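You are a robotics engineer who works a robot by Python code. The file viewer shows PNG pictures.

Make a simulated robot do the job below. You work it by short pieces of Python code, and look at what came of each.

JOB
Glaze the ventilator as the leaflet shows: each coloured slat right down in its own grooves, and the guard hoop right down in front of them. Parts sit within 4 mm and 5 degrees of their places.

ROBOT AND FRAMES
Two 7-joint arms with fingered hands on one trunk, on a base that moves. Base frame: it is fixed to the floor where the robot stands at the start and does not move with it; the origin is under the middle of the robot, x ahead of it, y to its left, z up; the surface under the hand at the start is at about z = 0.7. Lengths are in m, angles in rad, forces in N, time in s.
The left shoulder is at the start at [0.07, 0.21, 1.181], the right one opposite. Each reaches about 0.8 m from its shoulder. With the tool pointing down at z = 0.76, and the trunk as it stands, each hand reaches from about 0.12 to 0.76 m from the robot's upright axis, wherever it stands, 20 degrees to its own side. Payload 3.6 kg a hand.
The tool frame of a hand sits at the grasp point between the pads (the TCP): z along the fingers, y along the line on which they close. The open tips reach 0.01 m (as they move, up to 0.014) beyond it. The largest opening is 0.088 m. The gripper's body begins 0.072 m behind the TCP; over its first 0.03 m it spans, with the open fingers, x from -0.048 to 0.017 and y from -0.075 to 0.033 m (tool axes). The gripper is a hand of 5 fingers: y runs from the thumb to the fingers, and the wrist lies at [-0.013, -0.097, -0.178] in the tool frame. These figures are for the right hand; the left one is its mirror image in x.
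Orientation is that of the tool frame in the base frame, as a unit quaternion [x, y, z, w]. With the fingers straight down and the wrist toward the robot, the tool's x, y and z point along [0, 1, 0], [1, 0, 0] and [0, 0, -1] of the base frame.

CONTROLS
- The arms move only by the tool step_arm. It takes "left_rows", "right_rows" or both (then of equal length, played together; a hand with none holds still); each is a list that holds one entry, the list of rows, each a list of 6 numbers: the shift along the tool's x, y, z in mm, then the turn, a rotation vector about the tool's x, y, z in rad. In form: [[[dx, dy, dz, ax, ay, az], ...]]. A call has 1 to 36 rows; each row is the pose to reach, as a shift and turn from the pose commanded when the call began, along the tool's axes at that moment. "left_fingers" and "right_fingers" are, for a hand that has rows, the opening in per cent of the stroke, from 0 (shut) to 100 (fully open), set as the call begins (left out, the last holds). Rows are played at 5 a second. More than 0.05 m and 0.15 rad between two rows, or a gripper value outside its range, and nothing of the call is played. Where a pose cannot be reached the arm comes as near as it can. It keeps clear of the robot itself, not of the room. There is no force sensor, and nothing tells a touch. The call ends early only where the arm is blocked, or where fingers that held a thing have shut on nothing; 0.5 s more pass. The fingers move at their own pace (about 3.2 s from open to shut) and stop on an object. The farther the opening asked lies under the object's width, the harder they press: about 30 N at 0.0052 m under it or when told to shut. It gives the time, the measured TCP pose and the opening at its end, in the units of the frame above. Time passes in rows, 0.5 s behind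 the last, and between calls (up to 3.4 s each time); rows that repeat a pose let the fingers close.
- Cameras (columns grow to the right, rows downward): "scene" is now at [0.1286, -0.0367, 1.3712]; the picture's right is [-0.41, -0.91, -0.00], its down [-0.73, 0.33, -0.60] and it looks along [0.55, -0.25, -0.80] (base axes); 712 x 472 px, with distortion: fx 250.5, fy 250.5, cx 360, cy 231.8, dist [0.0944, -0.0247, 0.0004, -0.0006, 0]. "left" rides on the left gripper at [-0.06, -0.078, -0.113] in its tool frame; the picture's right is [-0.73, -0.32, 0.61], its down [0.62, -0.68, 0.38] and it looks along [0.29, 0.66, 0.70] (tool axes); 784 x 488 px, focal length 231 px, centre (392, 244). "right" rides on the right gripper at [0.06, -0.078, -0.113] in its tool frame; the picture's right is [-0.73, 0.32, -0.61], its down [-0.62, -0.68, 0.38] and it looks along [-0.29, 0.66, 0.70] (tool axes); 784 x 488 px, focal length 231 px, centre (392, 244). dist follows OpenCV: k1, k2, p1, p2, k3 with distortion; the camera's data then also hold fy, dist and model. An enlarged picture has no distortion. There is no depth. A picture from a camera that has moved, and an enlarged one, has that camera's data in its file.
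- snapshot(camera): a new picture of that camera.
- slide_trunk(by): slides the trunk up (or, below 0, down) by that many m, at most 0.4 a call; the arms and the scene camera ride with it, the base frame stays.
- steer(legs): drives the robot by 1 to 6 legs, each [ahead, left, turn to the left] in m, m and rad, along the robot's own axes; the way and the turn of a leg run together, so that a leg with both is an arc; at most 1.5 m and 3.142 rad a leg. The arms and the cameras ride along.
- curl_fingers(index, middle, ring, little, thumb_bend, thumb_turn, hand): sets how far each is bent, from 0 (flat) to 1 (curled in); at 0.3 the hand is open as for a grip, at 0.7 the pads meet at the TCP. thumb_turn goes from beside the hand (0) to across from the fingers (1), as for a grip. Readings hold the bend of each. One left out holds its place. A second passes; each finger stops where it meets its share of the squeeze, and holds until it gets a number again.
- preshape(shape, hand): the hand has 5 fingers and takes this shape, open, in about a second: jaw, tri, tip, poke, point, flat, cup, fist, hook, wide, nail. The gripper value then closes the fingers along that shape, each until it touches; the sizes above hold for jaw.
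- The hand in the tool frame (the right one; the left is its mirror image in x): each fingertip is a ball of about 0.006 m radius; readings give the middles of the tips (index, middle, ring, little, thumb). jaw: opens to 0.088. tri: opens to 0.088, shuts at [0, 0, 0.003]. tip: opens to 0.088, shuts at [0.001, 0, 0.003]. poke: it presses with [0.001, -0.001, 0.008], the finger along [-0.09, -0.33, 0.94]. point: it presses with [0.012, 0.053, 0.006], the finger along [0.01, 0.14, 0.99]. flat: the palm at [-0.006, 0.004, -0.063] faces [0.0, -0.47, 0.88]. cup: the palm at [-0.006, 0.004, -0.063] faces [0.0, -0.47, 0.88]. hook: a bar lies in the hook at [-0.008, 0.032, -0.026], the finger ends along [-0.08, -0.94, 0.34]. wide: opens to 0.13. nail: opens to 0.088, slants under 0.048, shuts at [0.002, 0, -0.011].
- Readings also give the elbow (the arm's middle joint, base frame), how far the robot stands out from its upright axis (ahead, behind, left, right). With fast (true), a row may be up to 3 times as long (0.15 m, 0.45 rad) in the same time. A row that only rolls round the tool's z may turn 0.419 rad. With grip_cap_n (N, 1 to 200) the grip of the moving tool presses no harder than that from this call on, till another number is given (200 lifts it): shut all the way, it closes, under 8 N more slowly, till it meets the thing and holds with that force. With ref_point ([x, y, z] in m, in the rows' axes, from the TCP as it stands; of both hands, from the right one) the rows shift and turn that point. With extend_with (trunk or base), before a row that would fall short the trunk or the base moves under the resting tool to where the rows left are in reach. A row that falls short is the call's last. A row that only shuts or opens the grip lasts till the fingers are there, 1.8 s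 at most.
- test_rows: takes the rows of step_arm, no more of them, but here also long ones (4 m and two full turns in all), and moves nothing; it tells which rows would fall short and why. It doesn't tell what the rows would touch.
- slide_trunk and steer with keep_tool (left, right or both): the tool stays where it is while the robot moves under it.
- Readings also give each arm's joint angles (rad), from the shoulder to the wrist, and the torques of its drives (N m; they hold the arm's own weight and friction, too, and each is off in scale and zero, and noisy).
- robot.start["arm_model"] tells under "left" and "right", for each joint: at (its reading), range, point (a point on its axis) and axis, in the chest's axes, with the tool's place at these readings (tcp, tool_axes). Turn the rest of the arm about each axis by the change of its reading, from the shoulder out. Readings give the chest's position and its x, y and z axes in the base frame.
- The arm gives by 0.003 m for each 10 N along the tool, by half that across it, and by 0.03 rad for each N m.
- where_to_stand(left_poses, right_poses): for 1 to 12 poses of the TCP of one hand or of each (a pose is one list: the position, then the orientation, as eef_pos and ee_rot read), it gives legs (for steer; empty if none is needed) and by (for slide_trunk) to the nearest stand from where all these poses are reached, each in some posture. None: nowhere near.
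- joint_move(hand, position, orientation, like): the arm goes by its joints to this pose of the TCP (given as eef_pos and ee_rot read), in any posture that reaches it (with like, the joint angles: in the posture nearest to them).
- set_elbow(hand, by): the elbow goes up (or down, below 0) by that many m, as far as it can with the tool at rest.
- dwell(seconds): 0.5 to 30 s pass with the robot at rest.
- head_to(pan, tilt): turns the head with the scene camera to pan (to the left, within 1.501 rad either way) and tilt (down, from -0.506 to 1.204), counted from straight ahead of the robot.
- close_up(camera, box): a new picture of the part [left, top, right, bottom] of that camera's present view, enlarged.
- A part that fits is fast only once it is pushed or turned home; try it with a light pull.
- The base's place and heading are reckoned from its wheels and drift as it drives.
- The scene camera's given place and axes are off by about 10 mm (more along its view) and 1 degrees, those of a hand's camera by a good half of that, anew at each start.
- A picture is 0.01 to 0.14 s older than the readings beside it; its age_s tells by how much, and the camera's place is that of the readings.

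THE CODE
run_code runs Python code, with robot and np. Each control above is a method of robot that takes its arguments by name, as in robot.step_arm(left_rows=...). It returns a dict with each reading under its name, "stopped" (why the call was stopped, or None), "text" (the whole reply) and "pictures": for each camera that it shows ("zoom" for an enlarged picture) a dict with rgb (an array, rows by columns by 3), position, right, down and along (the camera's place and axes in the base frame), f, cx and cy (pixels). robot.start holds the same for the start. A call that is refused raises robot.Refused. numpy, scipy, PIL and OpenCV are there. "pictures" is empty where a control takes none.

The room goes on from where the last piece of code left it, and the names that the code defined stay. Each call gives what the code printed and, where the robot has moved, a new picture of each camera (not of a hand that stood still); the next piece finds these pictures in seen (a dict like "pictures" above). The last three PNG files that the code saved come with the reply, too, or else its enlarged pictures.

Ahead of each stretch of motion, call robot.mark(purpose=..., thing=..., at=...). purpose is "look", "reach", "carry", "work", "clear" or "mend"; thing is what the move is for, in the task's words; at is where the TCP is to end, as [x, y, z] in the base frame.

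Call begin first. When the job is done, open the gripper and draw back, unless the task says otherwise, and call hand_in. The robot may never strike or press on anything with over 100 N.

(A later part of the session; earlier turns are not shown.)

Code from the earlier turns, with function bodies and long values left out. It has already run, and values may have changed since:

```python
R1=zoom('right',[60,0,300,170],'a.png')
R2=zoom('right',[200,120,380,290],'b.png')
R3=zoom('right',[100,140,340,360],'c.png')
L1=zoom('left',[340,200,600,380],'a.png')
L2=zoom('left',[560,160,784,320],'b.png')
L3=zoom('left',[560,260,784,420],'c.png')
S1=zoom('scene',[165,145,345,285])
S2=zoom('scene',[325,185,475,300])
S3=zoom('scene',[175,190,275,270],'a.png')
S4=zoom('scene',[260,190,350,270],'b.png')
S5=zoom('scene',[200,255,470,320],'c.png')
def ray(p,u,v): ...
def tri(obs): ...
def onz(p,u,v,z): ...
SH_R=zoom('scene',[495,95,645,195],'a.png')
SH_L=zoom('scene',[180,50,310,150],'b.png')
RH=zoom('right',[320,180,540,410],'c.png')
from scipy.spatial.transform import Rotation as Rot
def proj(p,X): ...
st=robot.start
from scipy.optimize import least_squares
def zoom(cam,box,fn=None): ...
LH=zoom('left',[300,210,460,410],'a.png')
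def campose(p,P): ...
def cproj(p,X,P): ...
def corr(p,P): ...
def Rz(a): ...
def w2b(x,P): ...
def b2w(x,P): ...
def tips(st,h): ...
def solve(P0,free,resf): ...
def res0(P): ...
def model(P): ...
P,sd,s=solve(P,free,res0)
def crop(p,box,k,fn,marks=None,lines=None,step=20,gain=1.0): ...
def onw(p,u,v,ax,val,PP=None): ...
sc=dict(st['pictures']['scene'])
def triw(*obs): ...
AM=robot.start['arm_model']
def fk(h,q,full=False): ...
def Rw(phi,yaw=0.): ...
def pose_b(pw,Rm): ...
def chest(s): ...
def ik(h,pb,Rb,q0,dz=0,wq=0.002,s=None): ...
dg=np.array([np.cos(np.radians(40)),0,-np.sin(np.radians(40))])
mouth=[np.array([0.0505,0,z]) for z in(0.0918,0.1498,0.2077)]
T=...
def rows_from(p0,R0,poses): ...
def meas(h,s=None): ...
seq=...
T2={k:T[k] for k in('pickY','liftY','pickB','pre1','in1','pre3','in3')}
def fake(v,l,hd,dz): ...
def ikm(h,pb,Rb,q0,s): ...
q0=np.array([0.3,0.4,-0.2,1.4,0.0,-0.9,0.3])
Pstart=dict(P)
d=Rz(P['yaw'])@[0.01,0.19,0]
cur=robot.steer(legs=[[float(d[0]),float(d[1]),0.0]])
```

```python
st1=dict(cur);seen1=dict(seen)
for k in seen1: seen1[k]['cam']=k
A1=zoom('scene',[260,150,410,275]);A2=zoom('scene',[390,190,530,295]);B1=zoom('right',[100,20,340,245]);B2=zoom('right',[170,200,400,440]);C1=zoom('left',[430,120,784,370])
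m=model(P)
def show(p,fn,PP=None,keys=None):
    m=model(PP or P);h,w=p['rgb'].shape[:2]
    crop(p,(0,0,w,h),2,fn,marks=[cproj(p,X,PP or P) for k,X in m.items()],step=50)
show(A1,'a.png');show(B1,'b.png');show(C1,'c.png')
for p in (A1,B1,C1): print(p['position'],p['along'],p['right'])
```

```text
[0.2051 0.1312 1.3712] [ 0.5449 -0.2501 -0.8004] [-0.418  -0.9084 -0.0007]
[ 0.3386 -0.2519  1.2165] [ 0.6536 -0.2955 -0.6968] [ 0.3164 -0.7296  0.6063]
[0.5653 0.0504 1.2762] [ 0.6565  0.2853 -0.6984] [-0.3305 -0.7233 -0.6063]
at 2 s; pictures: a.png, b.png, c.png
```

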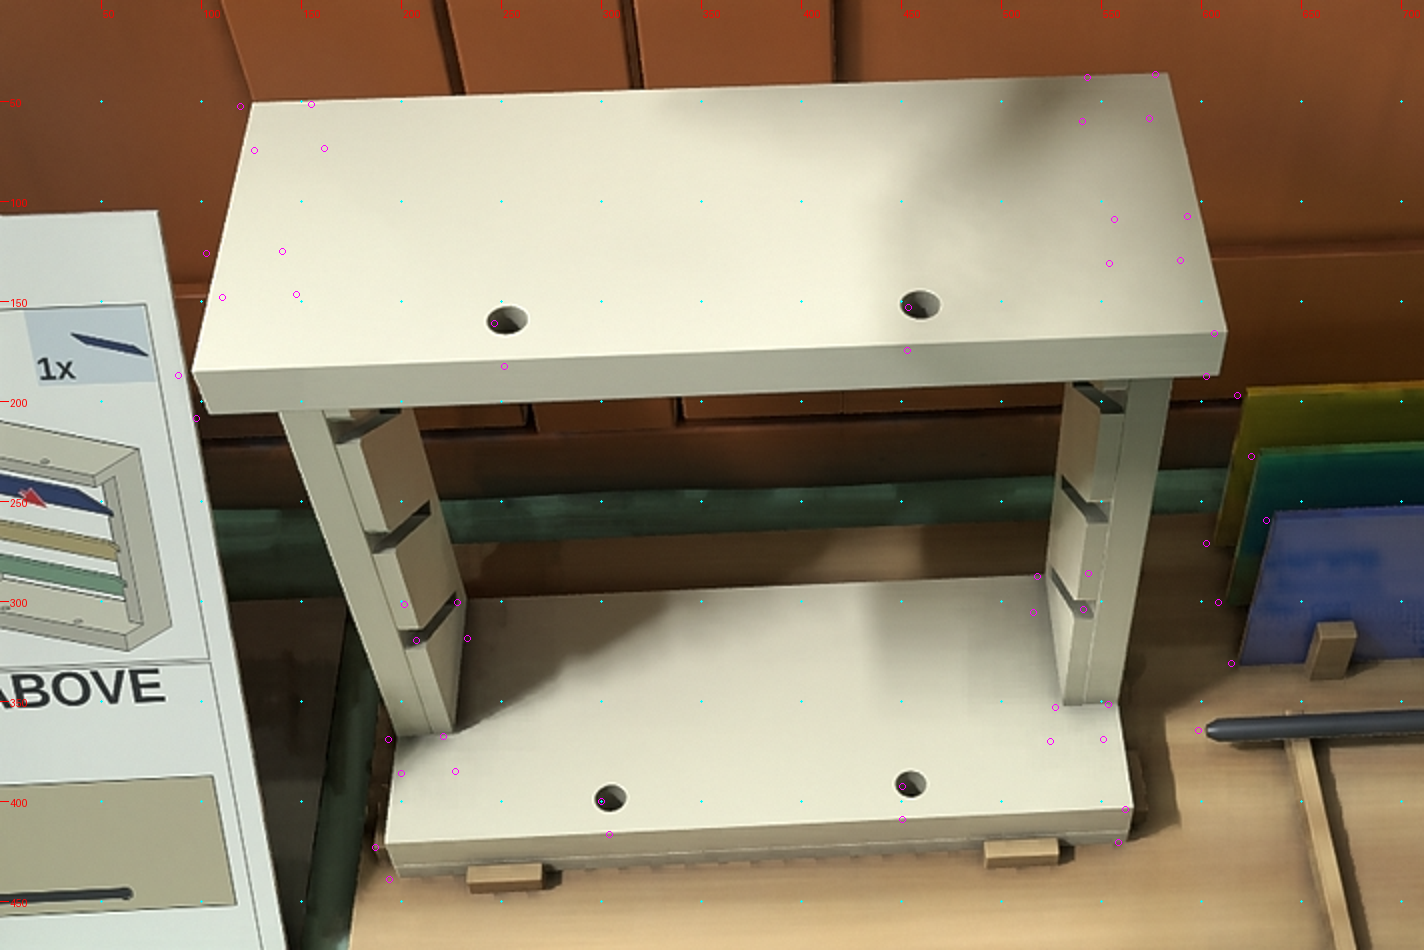

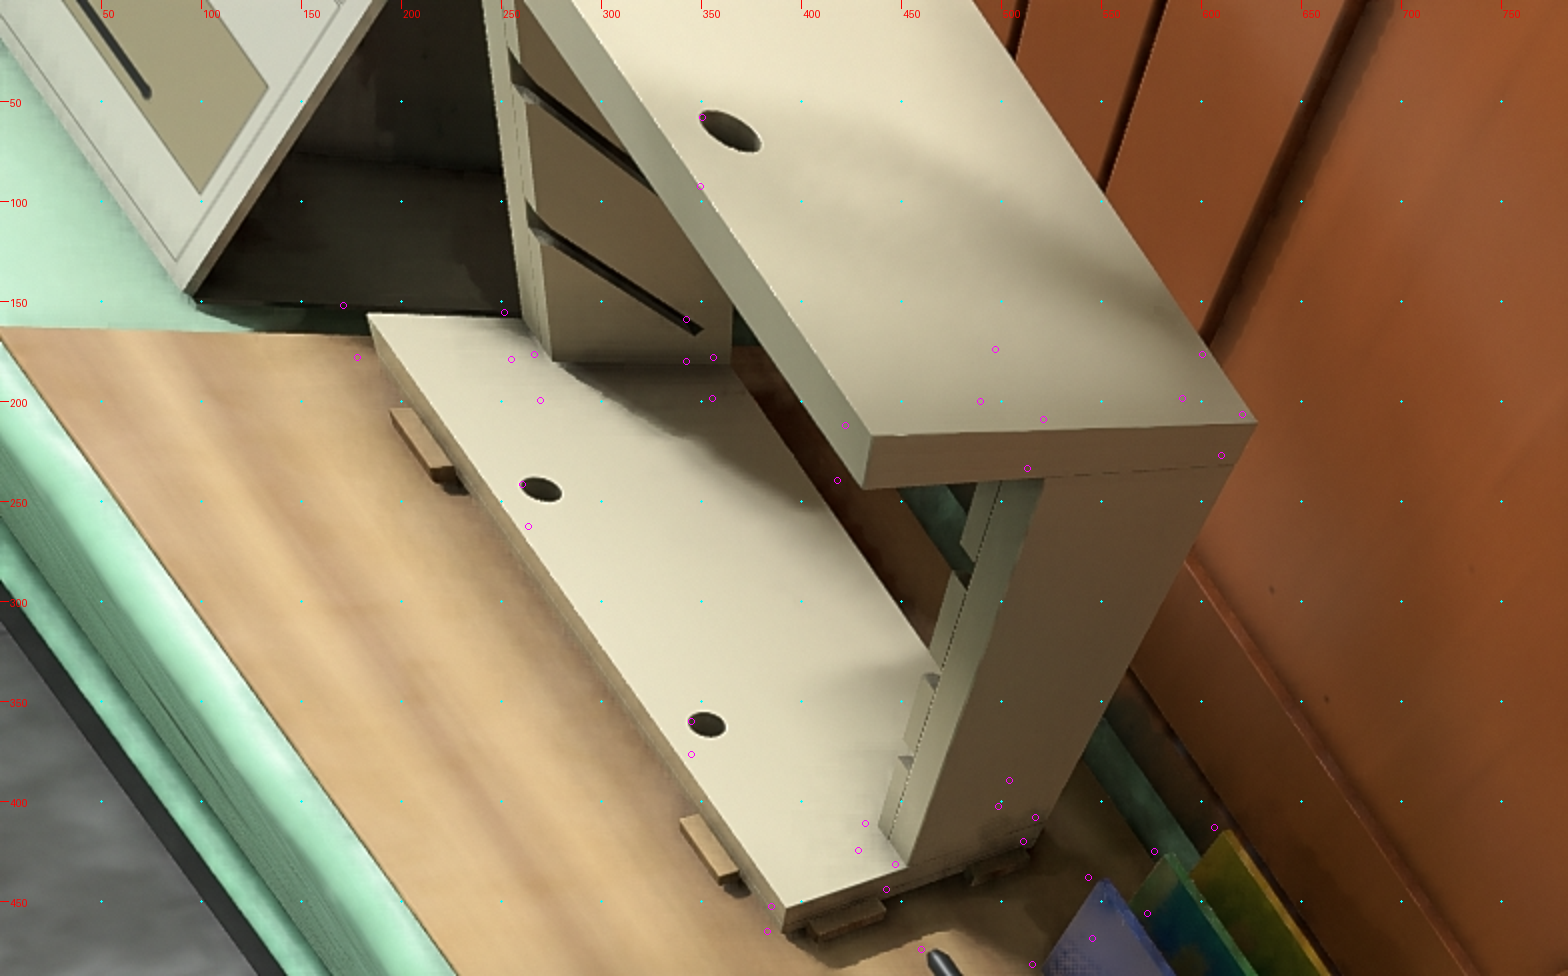

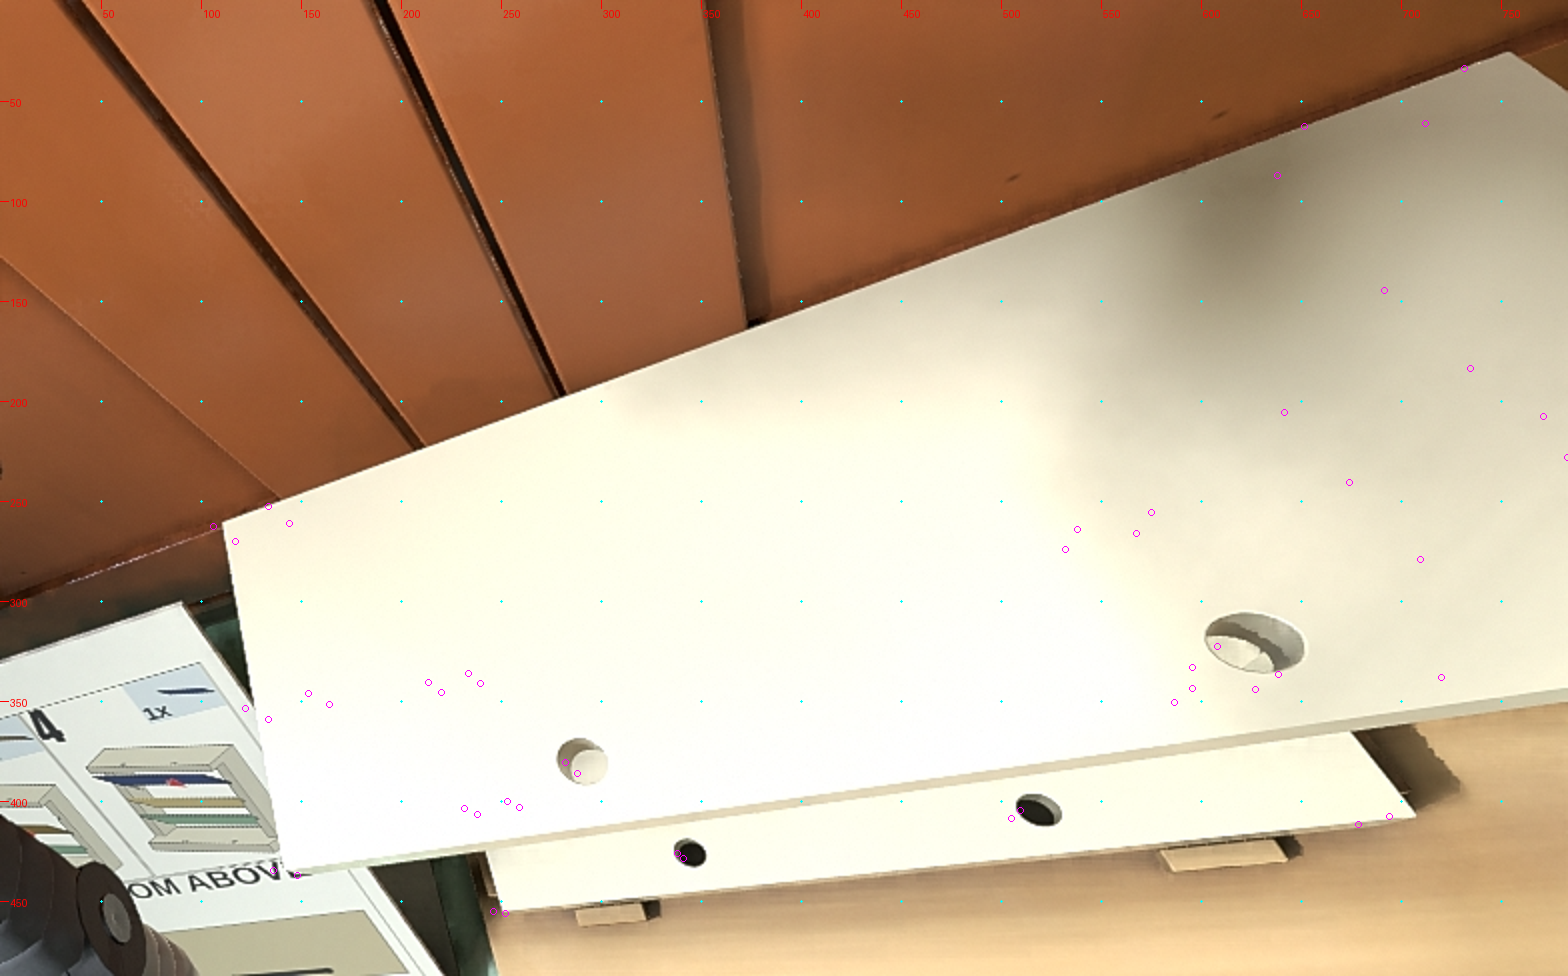

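```python
h2=lambda p,x,y:(p,x/2-.5,y/2-.5)
pts1={'top_BL':[h2(A1,252,102),h2(C1,222,522)],'top_BR':[h2(A1,1168,73),h2(B1,1257,422),h2(C1,1509,51)],'top_FL':[h2(A1,192,372),h2(C1,286,869)],'top_FR':[h2(A1,1227,330),h2(B1,871,436)],
'topu_FL':[h2(A1,209,414)],'topu_FR':[h2(A1,1219,375),h2(B1,863,489)],'top_hL':[h2(A1,507,320),h2(C1,582.5,762)],'top_hR':[h2(A1,920,304.5),h2(B1,730,131),h2(C1,1254,643)],
'bot_hL':[h2(A1,610.5,798),h2(B1,541,489),h2(C1,690,852.5)],'bot_hR':[h2(A1,911,784),h2(B1,707,724),h2(C1,1039,810)],'bot_FL':[h2(A1,385,844),h2(B1,366,313),h2(C1,504,910)],'bot_FR':[h2(A1,1134,806),h2(B1,786,908),h2(C1,1415,816)],
'botu_FL':[h2(A1,398,878)],'botu_FR':[h2(A1,1127,841),h2(B1,782,933)],'bot_joL':[h2(A1,397,737),h2(B1,523,319)],'bot_jiL':[h2(A1,453,734),h2(B1,552,361)],'bot_jiR':[h2(A1,1065,705)],'bot_joR':[h2(A1,1117,703),h2(B1,907,867)],'bot_jbL':[h2(A1,467,600),h2(B1,731,364)]}
for z in (S1,S2,S3,S4,S5,SH_R,SH_L): z['id']='s0_'
for z in (R1,R2,R3,RH): z['id']='r0_'
for z in (L1,L2,L3,LH): z['id']='l0_'
A1['id']=A2['id']='s1_';B1['id']=B2['id']='r1_';C1['id']='l1_'
IDS=['s0_','r0_','l0_','s1_','r1_','l1_']
for i_ in IDS:
    for i in range(6): P.setdefault(i_+str(i),0.)
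def campose(p,P):
    c=p['cam'];Rn=np.stack([p['right'],p['down'],p['along']],1)
    e=np.array([P[c+str(i)]+P.get(p.get('id','none')+str(i),0.) for i in range(6)])
    return p['position']+Rn@e[:3],Rn@Rot.from_rotvec(e[3:]).as_matrix()
P.update(ox0=Pstart['ox'],oy0=Pstart['oy'],yaw0=Pstart['yaw'])
def res1(P):
    Q=dict(P);Q.update(ox=P['ox0'],oy=P['oy0'],yaw=P['yaw0'])
    r=list(res0(Q));m=model(P)
    for k,o in pts1.items():
        for p,u,v in o: r+=list((cproj(p,m[k],P)-[u,v])/1.)
    for i_ in IDS: r+=[P[i_+str(i)]/(0.0007 if i<3 else 0.0015) for i in range(6)]
    return np.array(r)
free=[k for k in P if k not in('ST','hyaw','sz')]
P,sd,s=solve(P,free,res1)
def pp(keys): print('; '.join(f'{k} {P[k]:.4f}±{sd[k]:.4f}' for k in keys))
pp([k for k in free if '_' not in k]);print(np.abs(s.fun).max())
for i_ in IDS: print(i_,np.array([P[i_+str(i)] for i in range(6)]))
show(A2,'a.png');show(B2,'b.png')
print('leaflet top right',triw(h2(A1,157,211),h2(C1,181,602)))
print(b2w(cur['chest position'],P))
for k,x in T2.items():
    q,e=ikm('right',*pose_b(*x),q0,cur);print(k,np.round(q,2),round(e,4))
q,e=ikm('right',*pose_b([0.09,-0.34,0.19],Rw(0)),q0,cur);print(q,e)
```

```text
ox 0.5869±0.0012; oy 0.0060±0.0009; z0 0.7114±0.0023; yaw -0.3690±0.0026; W 0.2953±0.0009; D 0.1197±0.0004; t 0.0177±0.0004; H 0.2879±0.0012; hv 0.0158±0.0002; hs 0.1201±0.0005; v0 0.0503±0.0004; tj 0.0224±0.0003; sl -0.3397±0.0010; sv 0.0889±0.0007; sp 0.0340±0.0004; SL 0.2628±0.0010; SW 0.0970±0.0010; syaw -0.0020±0.0029; tipl -0.1848±0.0007; hov -0.0177±0.0005; hoz 0.0155±0.0013; scene0 0.0057±0.0015; scene1 -0.0169±0.0011; scene2 -0.0112±0.0010; scene3 0.0049±0.0020; scene4 0.0032±0.0022; scene5 -0.0052±0.0022; right0 0.0022±0.0009; right1 0.0008±0.0010; right2 0.0096±0.0014; right3 0.0015±0.0025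; right4 -0.0120±0.0017; right5 -0.0048±0.0020; left0 0.0024±0.0008; left1 -0.0034±0.0009; left2 -0.0051±0.0012; left3 -0.0004±0.0022; left4 -0.0022±0.0018; left5 0.0065±0.0021; tb 0.0262±0.0007; ox0 0.5869±0.0013; oy0 0.0096±0.0008; yaw0 -0.3671±0.0025
2.2636548854971656
s0_ [ 0.0001  0.     -0.0003 -0.     -0.      0.0001]
r0_ [ 0.0004 -0.0005  0.0006 -0.      0.0009  0.0008]
l0_ [-0.      0.0003 -0.0006 -0.0002  0.0007 -0.0001]
s1_ [-0.     -0.0001  0.0003  0.0001  0.     -0.0001]
r1_ [-0.0004  0.0005 -0.0006  0.0001 -0.0011 -0.0009]
l1_ [ 0.0001 -0.0003  0.0006  0.0002 -0.0008  0.0002]
leaflet top right (array([0.1102, 0.1868, 0.2533]), array([0.3, 0.3]))
[-0.532  -0.0337  0.4691]
pickY [ 0.31  0.67  0.12  1.22  0.55 -1.03  0.06] 0.0
liftY [ 0.42  1.11 -0.25  1.44  0.89 -1.1   0.4 ] 0.0
pickB [ 0.01  0.66  0.27  1.56  0.55 -1.1   0.16] 0.0
pre1 [-0.08  0.25 -0.61  1.97 -1.24 -1.05  1.32] 0.0
in1 [ 0.09  0.26 -0.61  1.63 -1.26 -0.96  1.56] 0.0
pre3 [-0.    0.15 -0.55  2.27 -1.02 -1.15  0.85] 0.0007
in3 [ 0.09  0.2  -0.47  1.98 -1.   -1.    1.07] 0.0
liftB [-0.05  0.92  0.16  1.67  0.7  -1.1   0.38] 0.0
mid [-0.65  0.2   0.53  2.28 -0.   -0.24  0.46] 0.0
hp [-0.    1.32 -0.57  1.34  1.01 -1.11  2.03] 0.0001
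hm [-0.26  0.14  0.58  2.44 -0.67 -1.18  0.71] 0.001
hu [ 0.85  0.02 -0.41  2.28 -0.71 -1.34  0.3 ] 0.003
hd [ 0.11  0.31 -0.6   2.08 -1.45 -1.01  1.33] 0.0
[-0.0837  1.1646  0.1246  1.7518  0.8611 -1.1035  0.5395] 3.543517841881503e-05
at 2 s; pictures: a.png, b.png
```

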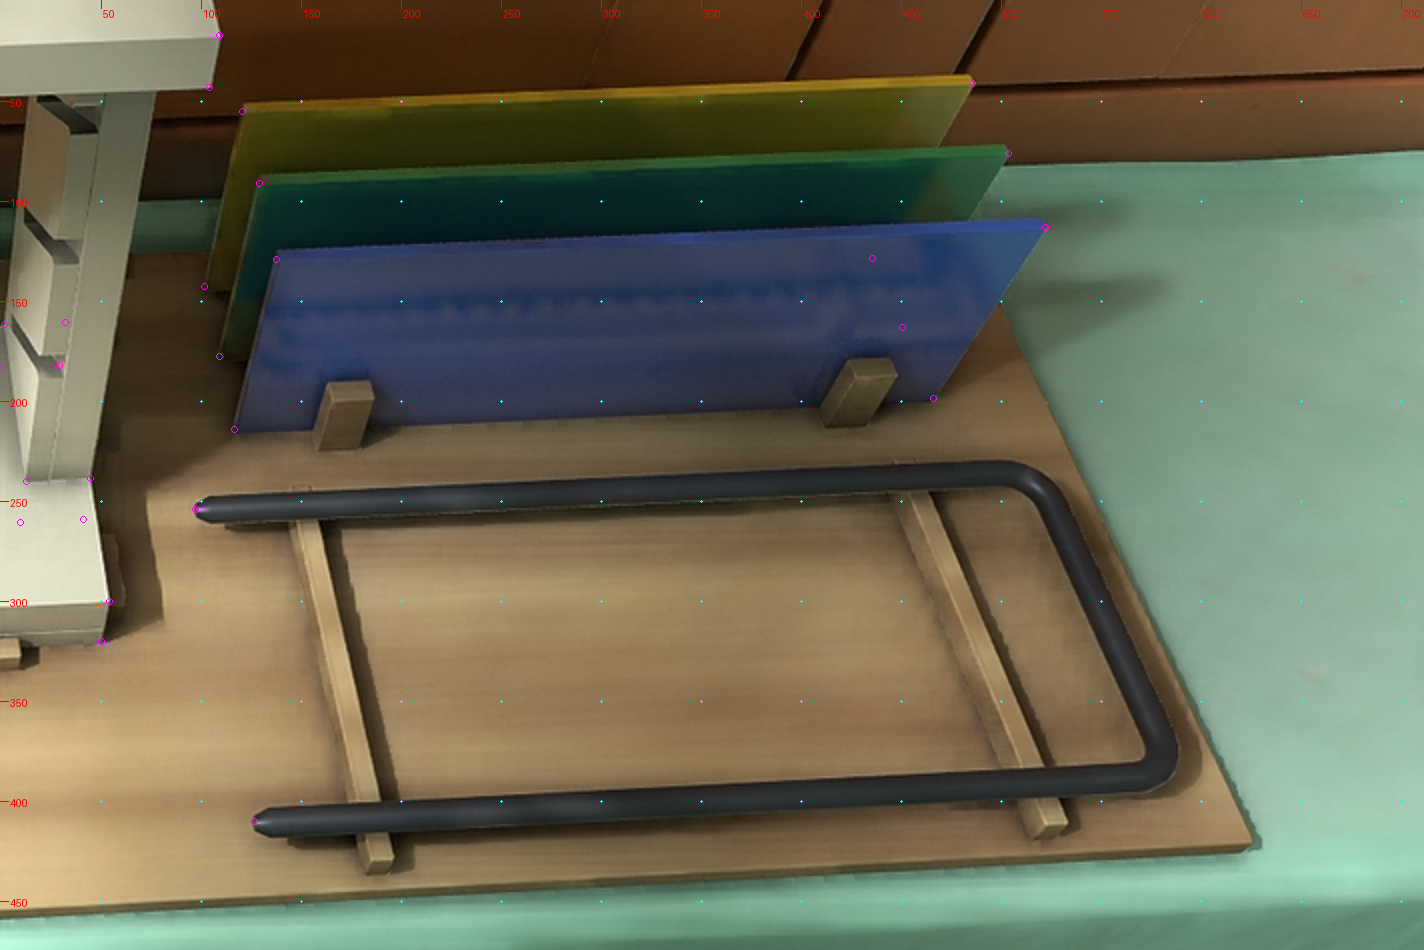

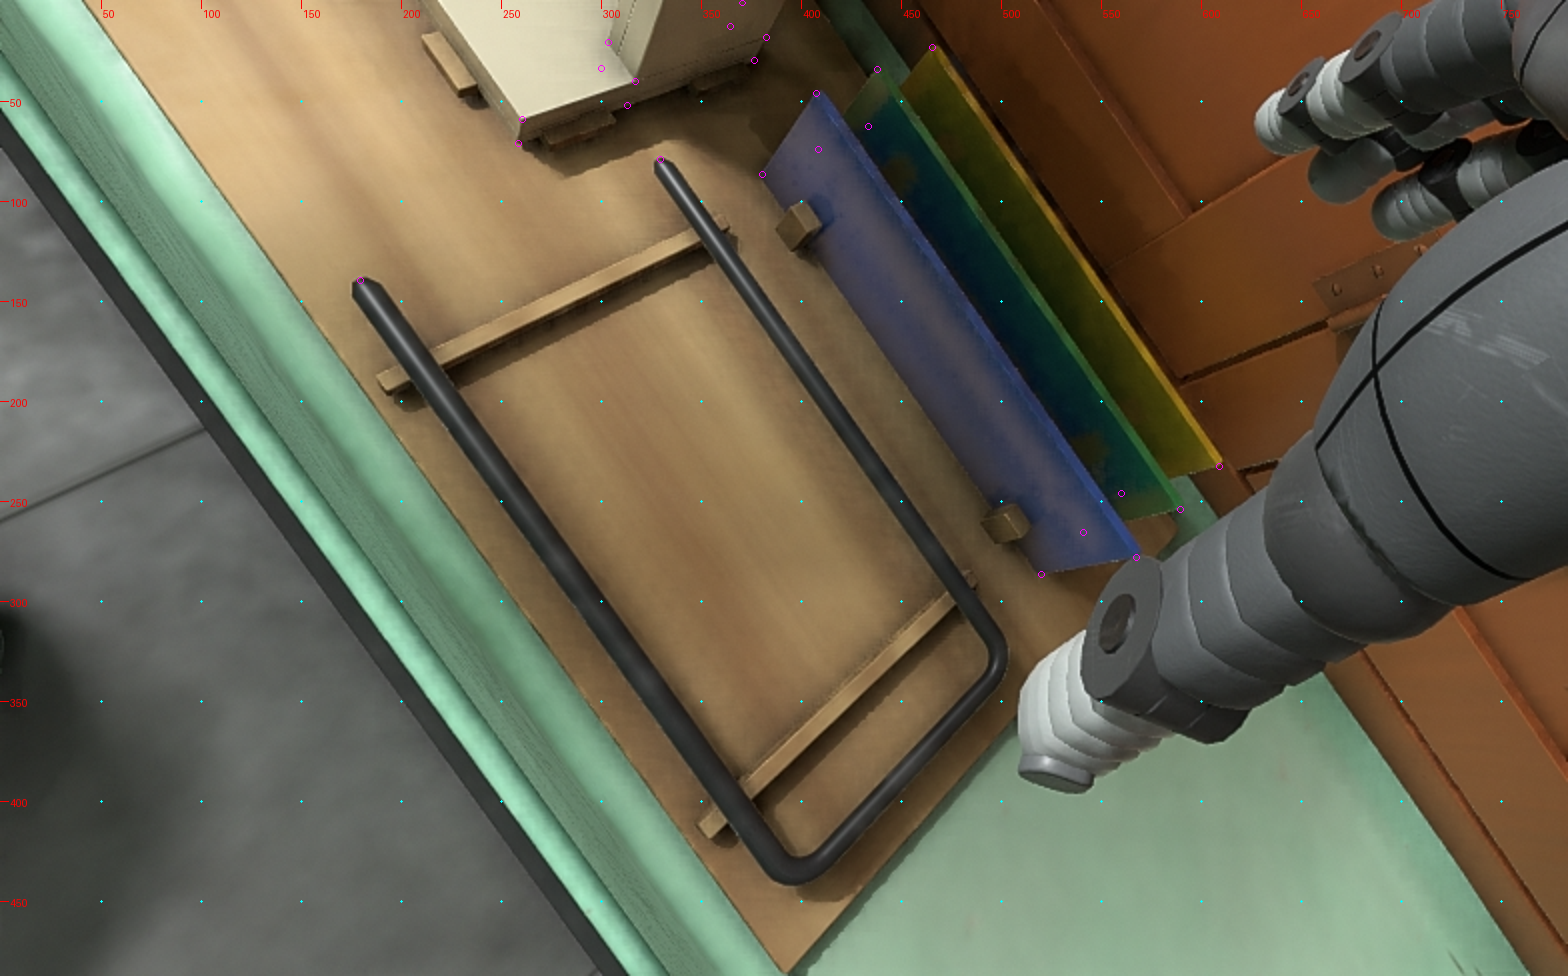

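```python
pw=[0.08,-0.338,0.22]
pb,Rb=pose_b(pw,Rw(0))
q,e=ik('right',pb,Rb,np.array([-0.05,0.85,0.1,1.85,0.65,-1.25,0.4]));print(q,e)
c,Rc=chest(cur);qa=np.array(cur['right_joint angles']);vm=-1
for t in np.linspace(0,1,9):
    p,Rm=fk('right',qa+(q-qa)*t);tip=b2w(Rc@(p+Rm@[0,0.062,0])+c,P);vm=max(vm,tip[0]);print(tip)
assert vm<0.17 and e<0.002
robot.mark(purpose='reach',thing='green slat',at=w2b([0.123,-0.338,0.083],P).tolist())
cur=robot.joint_move(hand='right',position=pb.tolist(),orientation=Rot.from_matrix(Rb).as_quat().tolist(),like=q.tolist())
print(cur['text'])
def wpose(h):
    p,Rm=meas(h);return b2w(p,P),Rz(-P['yaw'])@Rm
print(wpose('right'))
```

```text
[-0.0124  0.9703  0.3092  1.8265  0.7728 -1.3556  0.3851] 6.844271604617019e-06
[ 0.0102 -0.3368  0.3939]
[ 0.0253 -0.3601  0.3731]
[ 0.0396 -0.3777  0.3493]
[ 0.054  -0.3885  0.3236]
[ 0.0691 -0.3919  0.2976]
[ 0.0853 -0.3881  0.2726]
[ 0.1029 -0.3773  0.2504]
[ 0.1219 -0.3602  0.2325]
[ 0.142 -0.338  0.22 ]
time: 5.4
left_eef_pos: [0.6417, 0.1097, 1.1616]
left_ee_rot: [0.709, 0.705, 0.0, -0.001]
left_gripper_width: 0.0877
left_shape: jaw
left_bend: [0.3, 0.3, 0.3, 0.3, 0.3, 0.97]
left_fingertips: [[-0.0054, 0.0488, 0.0018], [0.0089, 0.0503, 0.0025], [0.0243, 0.0496, -0.0008], [0.036, 0.048, -0.0156], [-0.0005, -0.05, 0.0013]]
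left_joint angles: [2.03, 0.145, -1.674, 1.398, 1.408, -1.412, 1.274]
left_joint torques: [13.43, 2.17, 5.26, -2.55, -0.4, 0.25, 0.12]
left_elbow: [0.4241, 0.3883, 1.3159]
right_eef_pos: [0.5395, -0.3379, 0.9308]
right_ee_rot: [0.826, 0.564, 0.0, -0.001]
right_gripper_width: 0.0879
right_shape: jaw
right_bend: [0.3, 0.3, 0.3, 0.3, 0.3, 0.97]
right_fingertips: [[0.0041, 0.0488, 0.002], [-0.0086, 0.0504, 0.003], [-0.0231, 0.0499, -0.0008], [-0.0362, 0.0476, -0.0159], [-0.0001, -0.0494, 0.0015]]
right_joint angles: [-0.042, 0.997, 0.314, 1.843, 0.791, -1.342, 0.415]
right_joint torques: [5.45, 11.02, 5.51, 2.9, -0.14, 0.38, 0.1]
right_elbow: [0.1656, -0.3052, 1.0212]
trunk travel left (down, up): [-0.717, 0.223]
robot x, y, heading: [0.0769, 0.1697, -0.004]
stands out: [0.63, 0.267, 0.287, 0.562]
chest position: [0.0791, 0.1665, 1.1807]
chest axes: [[1.0, -0.0077, -0.0024], [0.0077, 1.0, 0.0017], [0.0024, -0.0017, 1.0]]
head pan, tilt: [-0.424, 0.925]
(array([ 0.0798, -0.3379,  0.2194]), array([[ 0.0036,  1.    , -0.0016],
       [ 1.    , -0.0036,  0.0011],
       [ 0.0011, -0.0017, -1.    ]]))
at 5 s; pictures: scene, right
```

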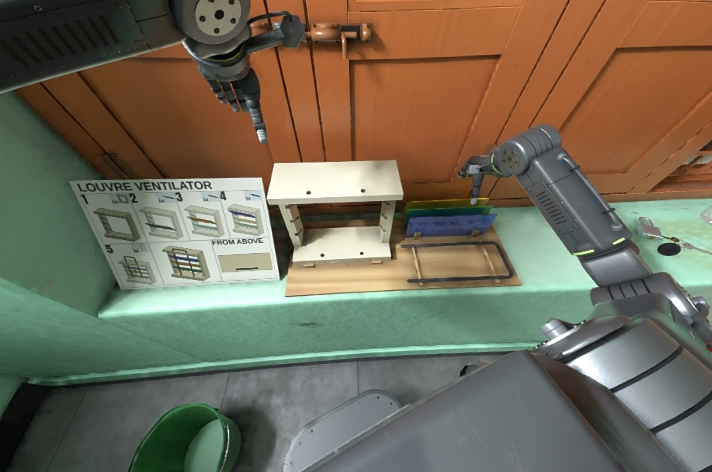

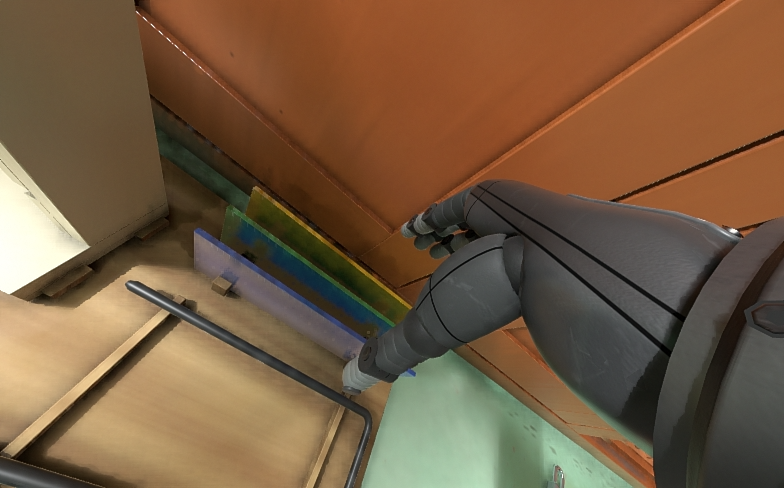

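```python
from scipy.spatial.transform import Slerp
D1=zoom('right',[0,130,420,410]);D1['id']='r2_'
SH2=zoom('scene',[430,140,530,220]);st2=dict(cur);SH2['id']='s2_'
cmd={'right':(pb,Rb),'left':meas('left')}
def path(h,wps,n=None,step=0.035,ang=0.11,blend=0.25,ease=True):
    # wps: work-frame (pos,R); rounded polyline from the commanded pose
    ps=[cmd[h]]+[pose_b(*w) for w in wps]
    X=np.array([p for p,_ in ps]);Rs=Rot.from_matrix([r for _,r in ps])
    L=np.r_[0,np.cumsum([max(np.linalg.norm(X[i+1]-X[i])/step,(Rs[i].inv()*Rs[i+1]).magnitude()/ang,1e-3) for i in range(len(ps)-1)])]
    if n is None: n=max(1,int(np.ceil(L[-1]*(1.2 if ease else 1))))
    u=np.linspace(0,1,n+1)[1:]
    if ease: u=u-0.3*np.sin(2*np.pi*u)/(2*np.pi)
    sl=Slerp(L,Rs);out=[];w=blend*4
    for s_ in u*L[-1]:
        ww=min(w,s_,L[-1]-s_);ss=np.clip(s_+ww*np.linspace(-1,1,9),0,L[-1])
        out.append((np.array([np.interp(ss,L,X[:,j]).mean() for j in range(3)]),sl(ss).mean().as_matrix()))
    return out
def test(**k):
    r=robot.test_rows(**{h+'_rows':[rows_from(*cmd[h],v)] for h,v in k.items()});print(r['text']);return r
def go(right=None,left=None,**k):
    global cur
    a={}
    for h,v in(('right',right),('left',left)):
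        if v is not None: a[h+'_rows']=[rows_from(*cmd[h],v)]
    cur=robot.step_arm(**a,**k)
    for h,v in(('right',right),('left',left)):
        if v is None: continue
        cmd[h]=v[-1];p,Rm=meas(h)
        print(h,'at',b2w(p,P),'err mm',1000*(p-v[-1][0])@Rz(P['yaw']),'rot',Rot.from_matrix(Rm@v[-1][1].T).as_rotvec()@Rz(P['yaw']),'w',cur[h+'_gripper_width'],'q',cur[h+'_joint angles'],'tq',cur[h+'_joint torques'])
        if h=='right': print('tips',cur[h+'_fingertips'],cur[h+'_bend'])
    print('t',cur['time'],'stopped',cur['stopped'],'chest',cur['chest position'])
    if cur['stopped'] or 'short' in cur['text']: print(cur['text'])
    return cur
def handcam(h,pw,Rm):
    p0,R0=meas(h,st1);c=seen1[h];pb,Rb=pose_b(pw,Rm);Tm=Rb@R0.T
    q={k:c[k] for k in('f','cx','cy','cam')};q['position']=pb+Tm@(c['position']-p0)
    for k in('right','down','along'): q[k]=Tm@c[k]
    return q
keys=w2b([[0.05,0.13,0.09],[0.05,-0.13,0.09],[0.05,0.13,0.21],[0.05,-0.13,0.21],[0.016,0.06,0.29],[0.016,-0.06,0.29],[0.016,0.06,0.026],[0.016,-0.06,0.026],[0.016,0,0.45],[-0.02,-0.487,0.015]],P)
for pw,ph,yw in(([-0.1,0.22,0.33],10,-45),([-0.1,0.22,0.36],20,-40),([-0.09,0.23,0.36],20,-50)):
    c_=handcam('left',pw,Rw(ph,yw));print(b2w(c_['position'],P),np.round(cproj(c_,keys,P)).tolist())
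    print(ik('left',*pose_b(pw,Rw(ph,yw)),np.array(cur['left_joint angles'])))
    test(left=path('left',[(pw,Rw(ph,yw))],n=14))
show(D1,'a.png')
```

```text
[-0.2095  0.245   0.4296] [[440.0, 284.0], [473.0, 176.0], [399.0, 254.0], [445.0, 136.0], [396.0, 182.0], [423.0, 121.0], [481.0, 266.0], [493.0, 217.0], [318.0, 40.0], [540.0, 87.0]]
(array([ 1.5493,  0.9166, -1.4824,  1.9429,  1.7031, -0.8289, -0.1629]), np.float64(7.560763580097918e-05))
every row is in reach
left fingertips at the last pose, as now bent (base frame): [[0.588, 0.202, 1.049], [0.601, 0.207, 1.048], [0.614, 0.213, 1.051], [0.624, 0.223, 1.066], [0.553, 0.294, 1.032]]
[-0.2234  0.2455  0.4416] [[472.0, 310.0], [516.0, 203.0], [432.0, 275.0], [489.0, 163.0], [436.0, 206.0], [467.0, 150.0], [518.0, 296.0], [536.0, 246.0], [378.0, 84.0], [599.0, 115.0]]
(array([ 1.5832,  1.0113, -1.5034,  2.0384,  1.6537, -0.6432, -0.0505]), np.float64(8.899738953377255e-05))
every row is in reach
left fingertips at the last pose, as now bent (base frame): [[0.591, 0.206, 1.087], [0.604, 0.211, 1.086], [0.616, 0.219, 1.089], [0.623, 0.232, 1.104], [0.55, 0.29, 1.054]]
[-0.2071  0.2765  0.4416] [[467.0, 317.0], [493.0, 213.0], [426.0, 283.0], [465.0, 177.0], [424.0, 214.0], [446.0, 163.0], [507.0, 300.0], [516.0, 251.0], [362.0, 102.0], [549.0, 136.0]]
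(array([ 1.3551,  0.9392, -1.2153,  1.8719,  1.8731, -0.8462, -0.4382]), np.float64(9.174849765375809e-05))
every row is in reach
left fingertips at the last pose, as now bent (base frame): [[0.596, 0.209, 1.087], [0.61, 0.212, 1.086], [0.623, 0.218, 1.089], [0.633, 0.229, 1.104], [0.571, 0.299, 1.054]]
at 5 s; pictures: scene, a.png
```

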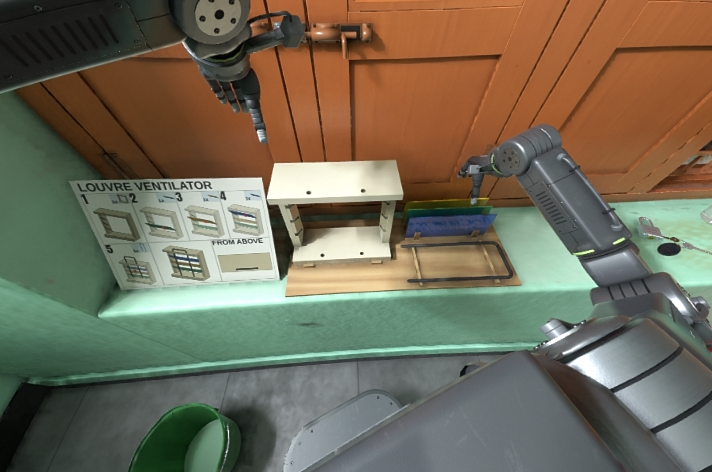

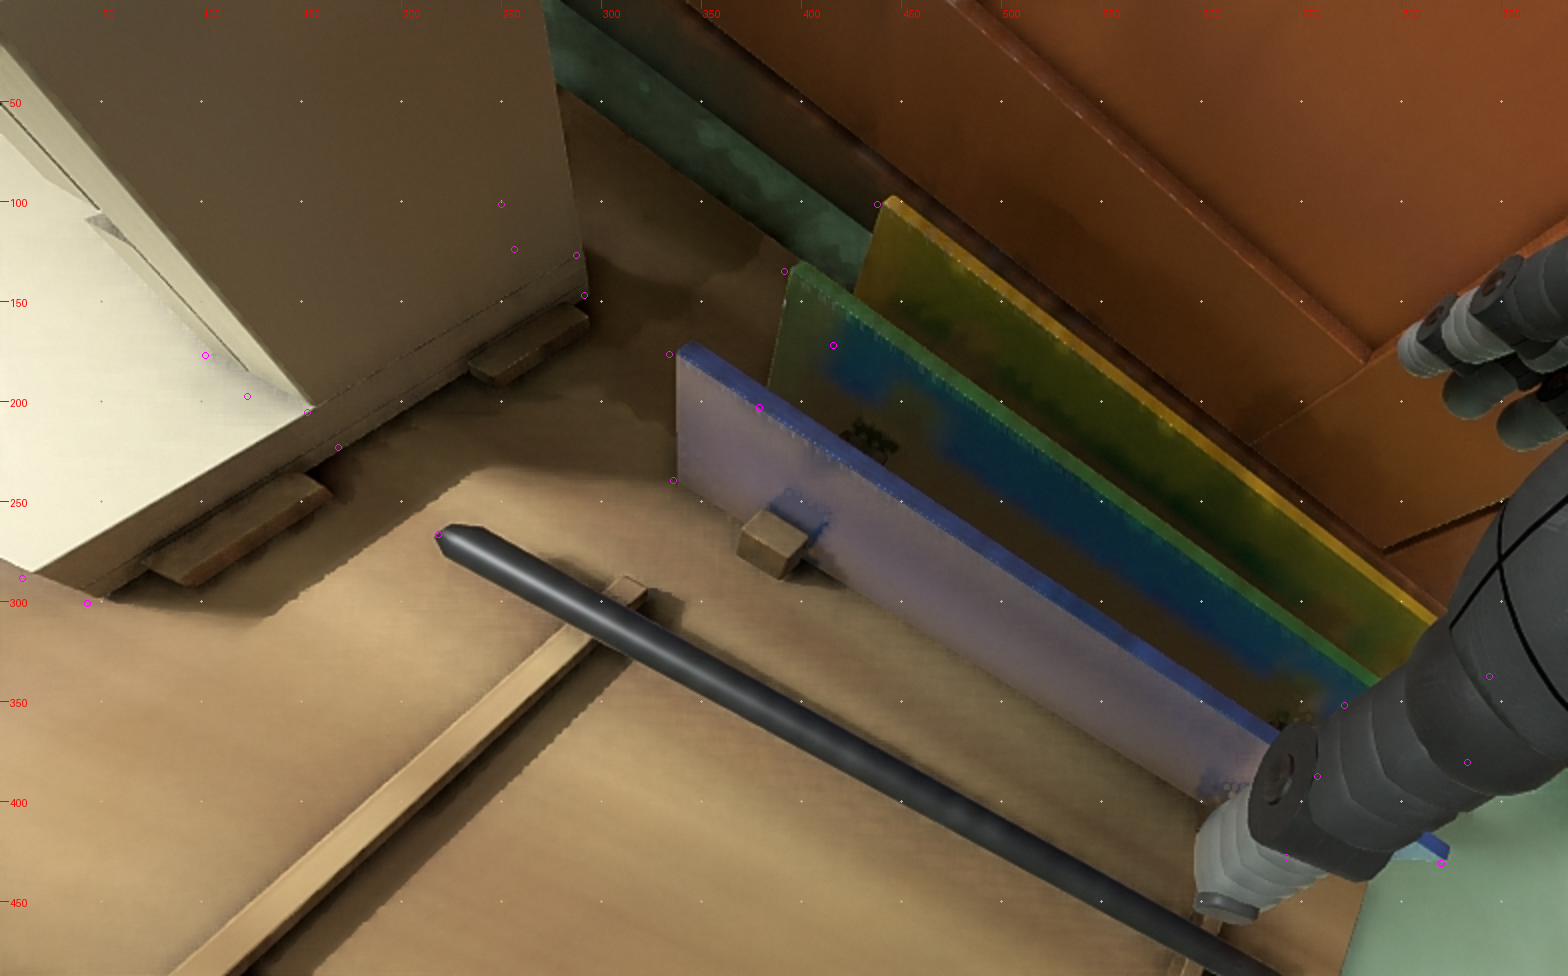

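```python
robot.mark(purpose='reach',thing='green slat',at=w2b([0.123,-0.338,0.083],P).tolist())
go(right=path('right',[([0.1235,-0.338,0.116],Rw(0))],n=12),left=path('left',[([-0.06,0.19,0.39],Rw(12,-20)),([-0.1,0.22,0.31],Rw(20,-40))],n=12),right_fingers=25)
st3=dict(cur)
D2=zoom('right',[150,170,480,400]);D2['id']='r3_';show(D2,'a.png')
SH3=zoom('scene',[400,160,500,240]);SH3['id']='s3_';show(SH3,'b.png')
E1=zoom('left',[380,80,640,320]);E1['id']='l3_';show(E1,'c.png')
print(cproj(SH3,tips(cur,'right'),P),cproj(D2,tips(cur,'right'),P))
```

```text
right at [ 0.1232 -0.3371  0.1158] err mm [-0.3439  0.896  -0.2302] rot [ 0.0011  0.0016 -0.0036] w 0.0204 q [0.113, 0.949, -0.021, 1.504, 0.723, -1.018, 0.382] tq [7.14, 11.3, 5.22, 3.0, -0.14, 0.44, 0.06]
tips [[0.0048, 0.0172, 0.0044], [-0.0085, 0.0173, 0.0029], [-0.0239, 0.0169, -0.0005], [-0.0357, 0.019, -0.01], [-0.0002, -0.0173, 0.0024]] [0.6, 0.6, 0.6, 0.6, 0.61, 1.0]
left at [-0.0992  0.2193  0.3113] err mm [ 0.8371 -0.7408  1.2698] rot [-0.0015 -0.0079  0.0003] w 0.0877 q [1.653, 1.012, -1.751, 2.049, 1.606, -0.452, -0.059] tq [10.74, 0.51, 6.02, -0.03, 0.09, 0.73, 0.15]
t 9.2 stopped None chest [0.08, 0.1705, 1.1818]
[[343.202  241.8069]
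 [368.8758 238.759 ]
 [399.9183 233.6898]
 [426.7462 217.0708]
 [371.7327 287.3822]] [[550.2555 197.383 ]
 [584.0849 221.1532]
 [625.0285 247.6304]
 [673.7025 256.2961]
 [523.807  302.605 ]]
at 9 s; pictures: scene, right, left, a.png, b.png, c.png
```

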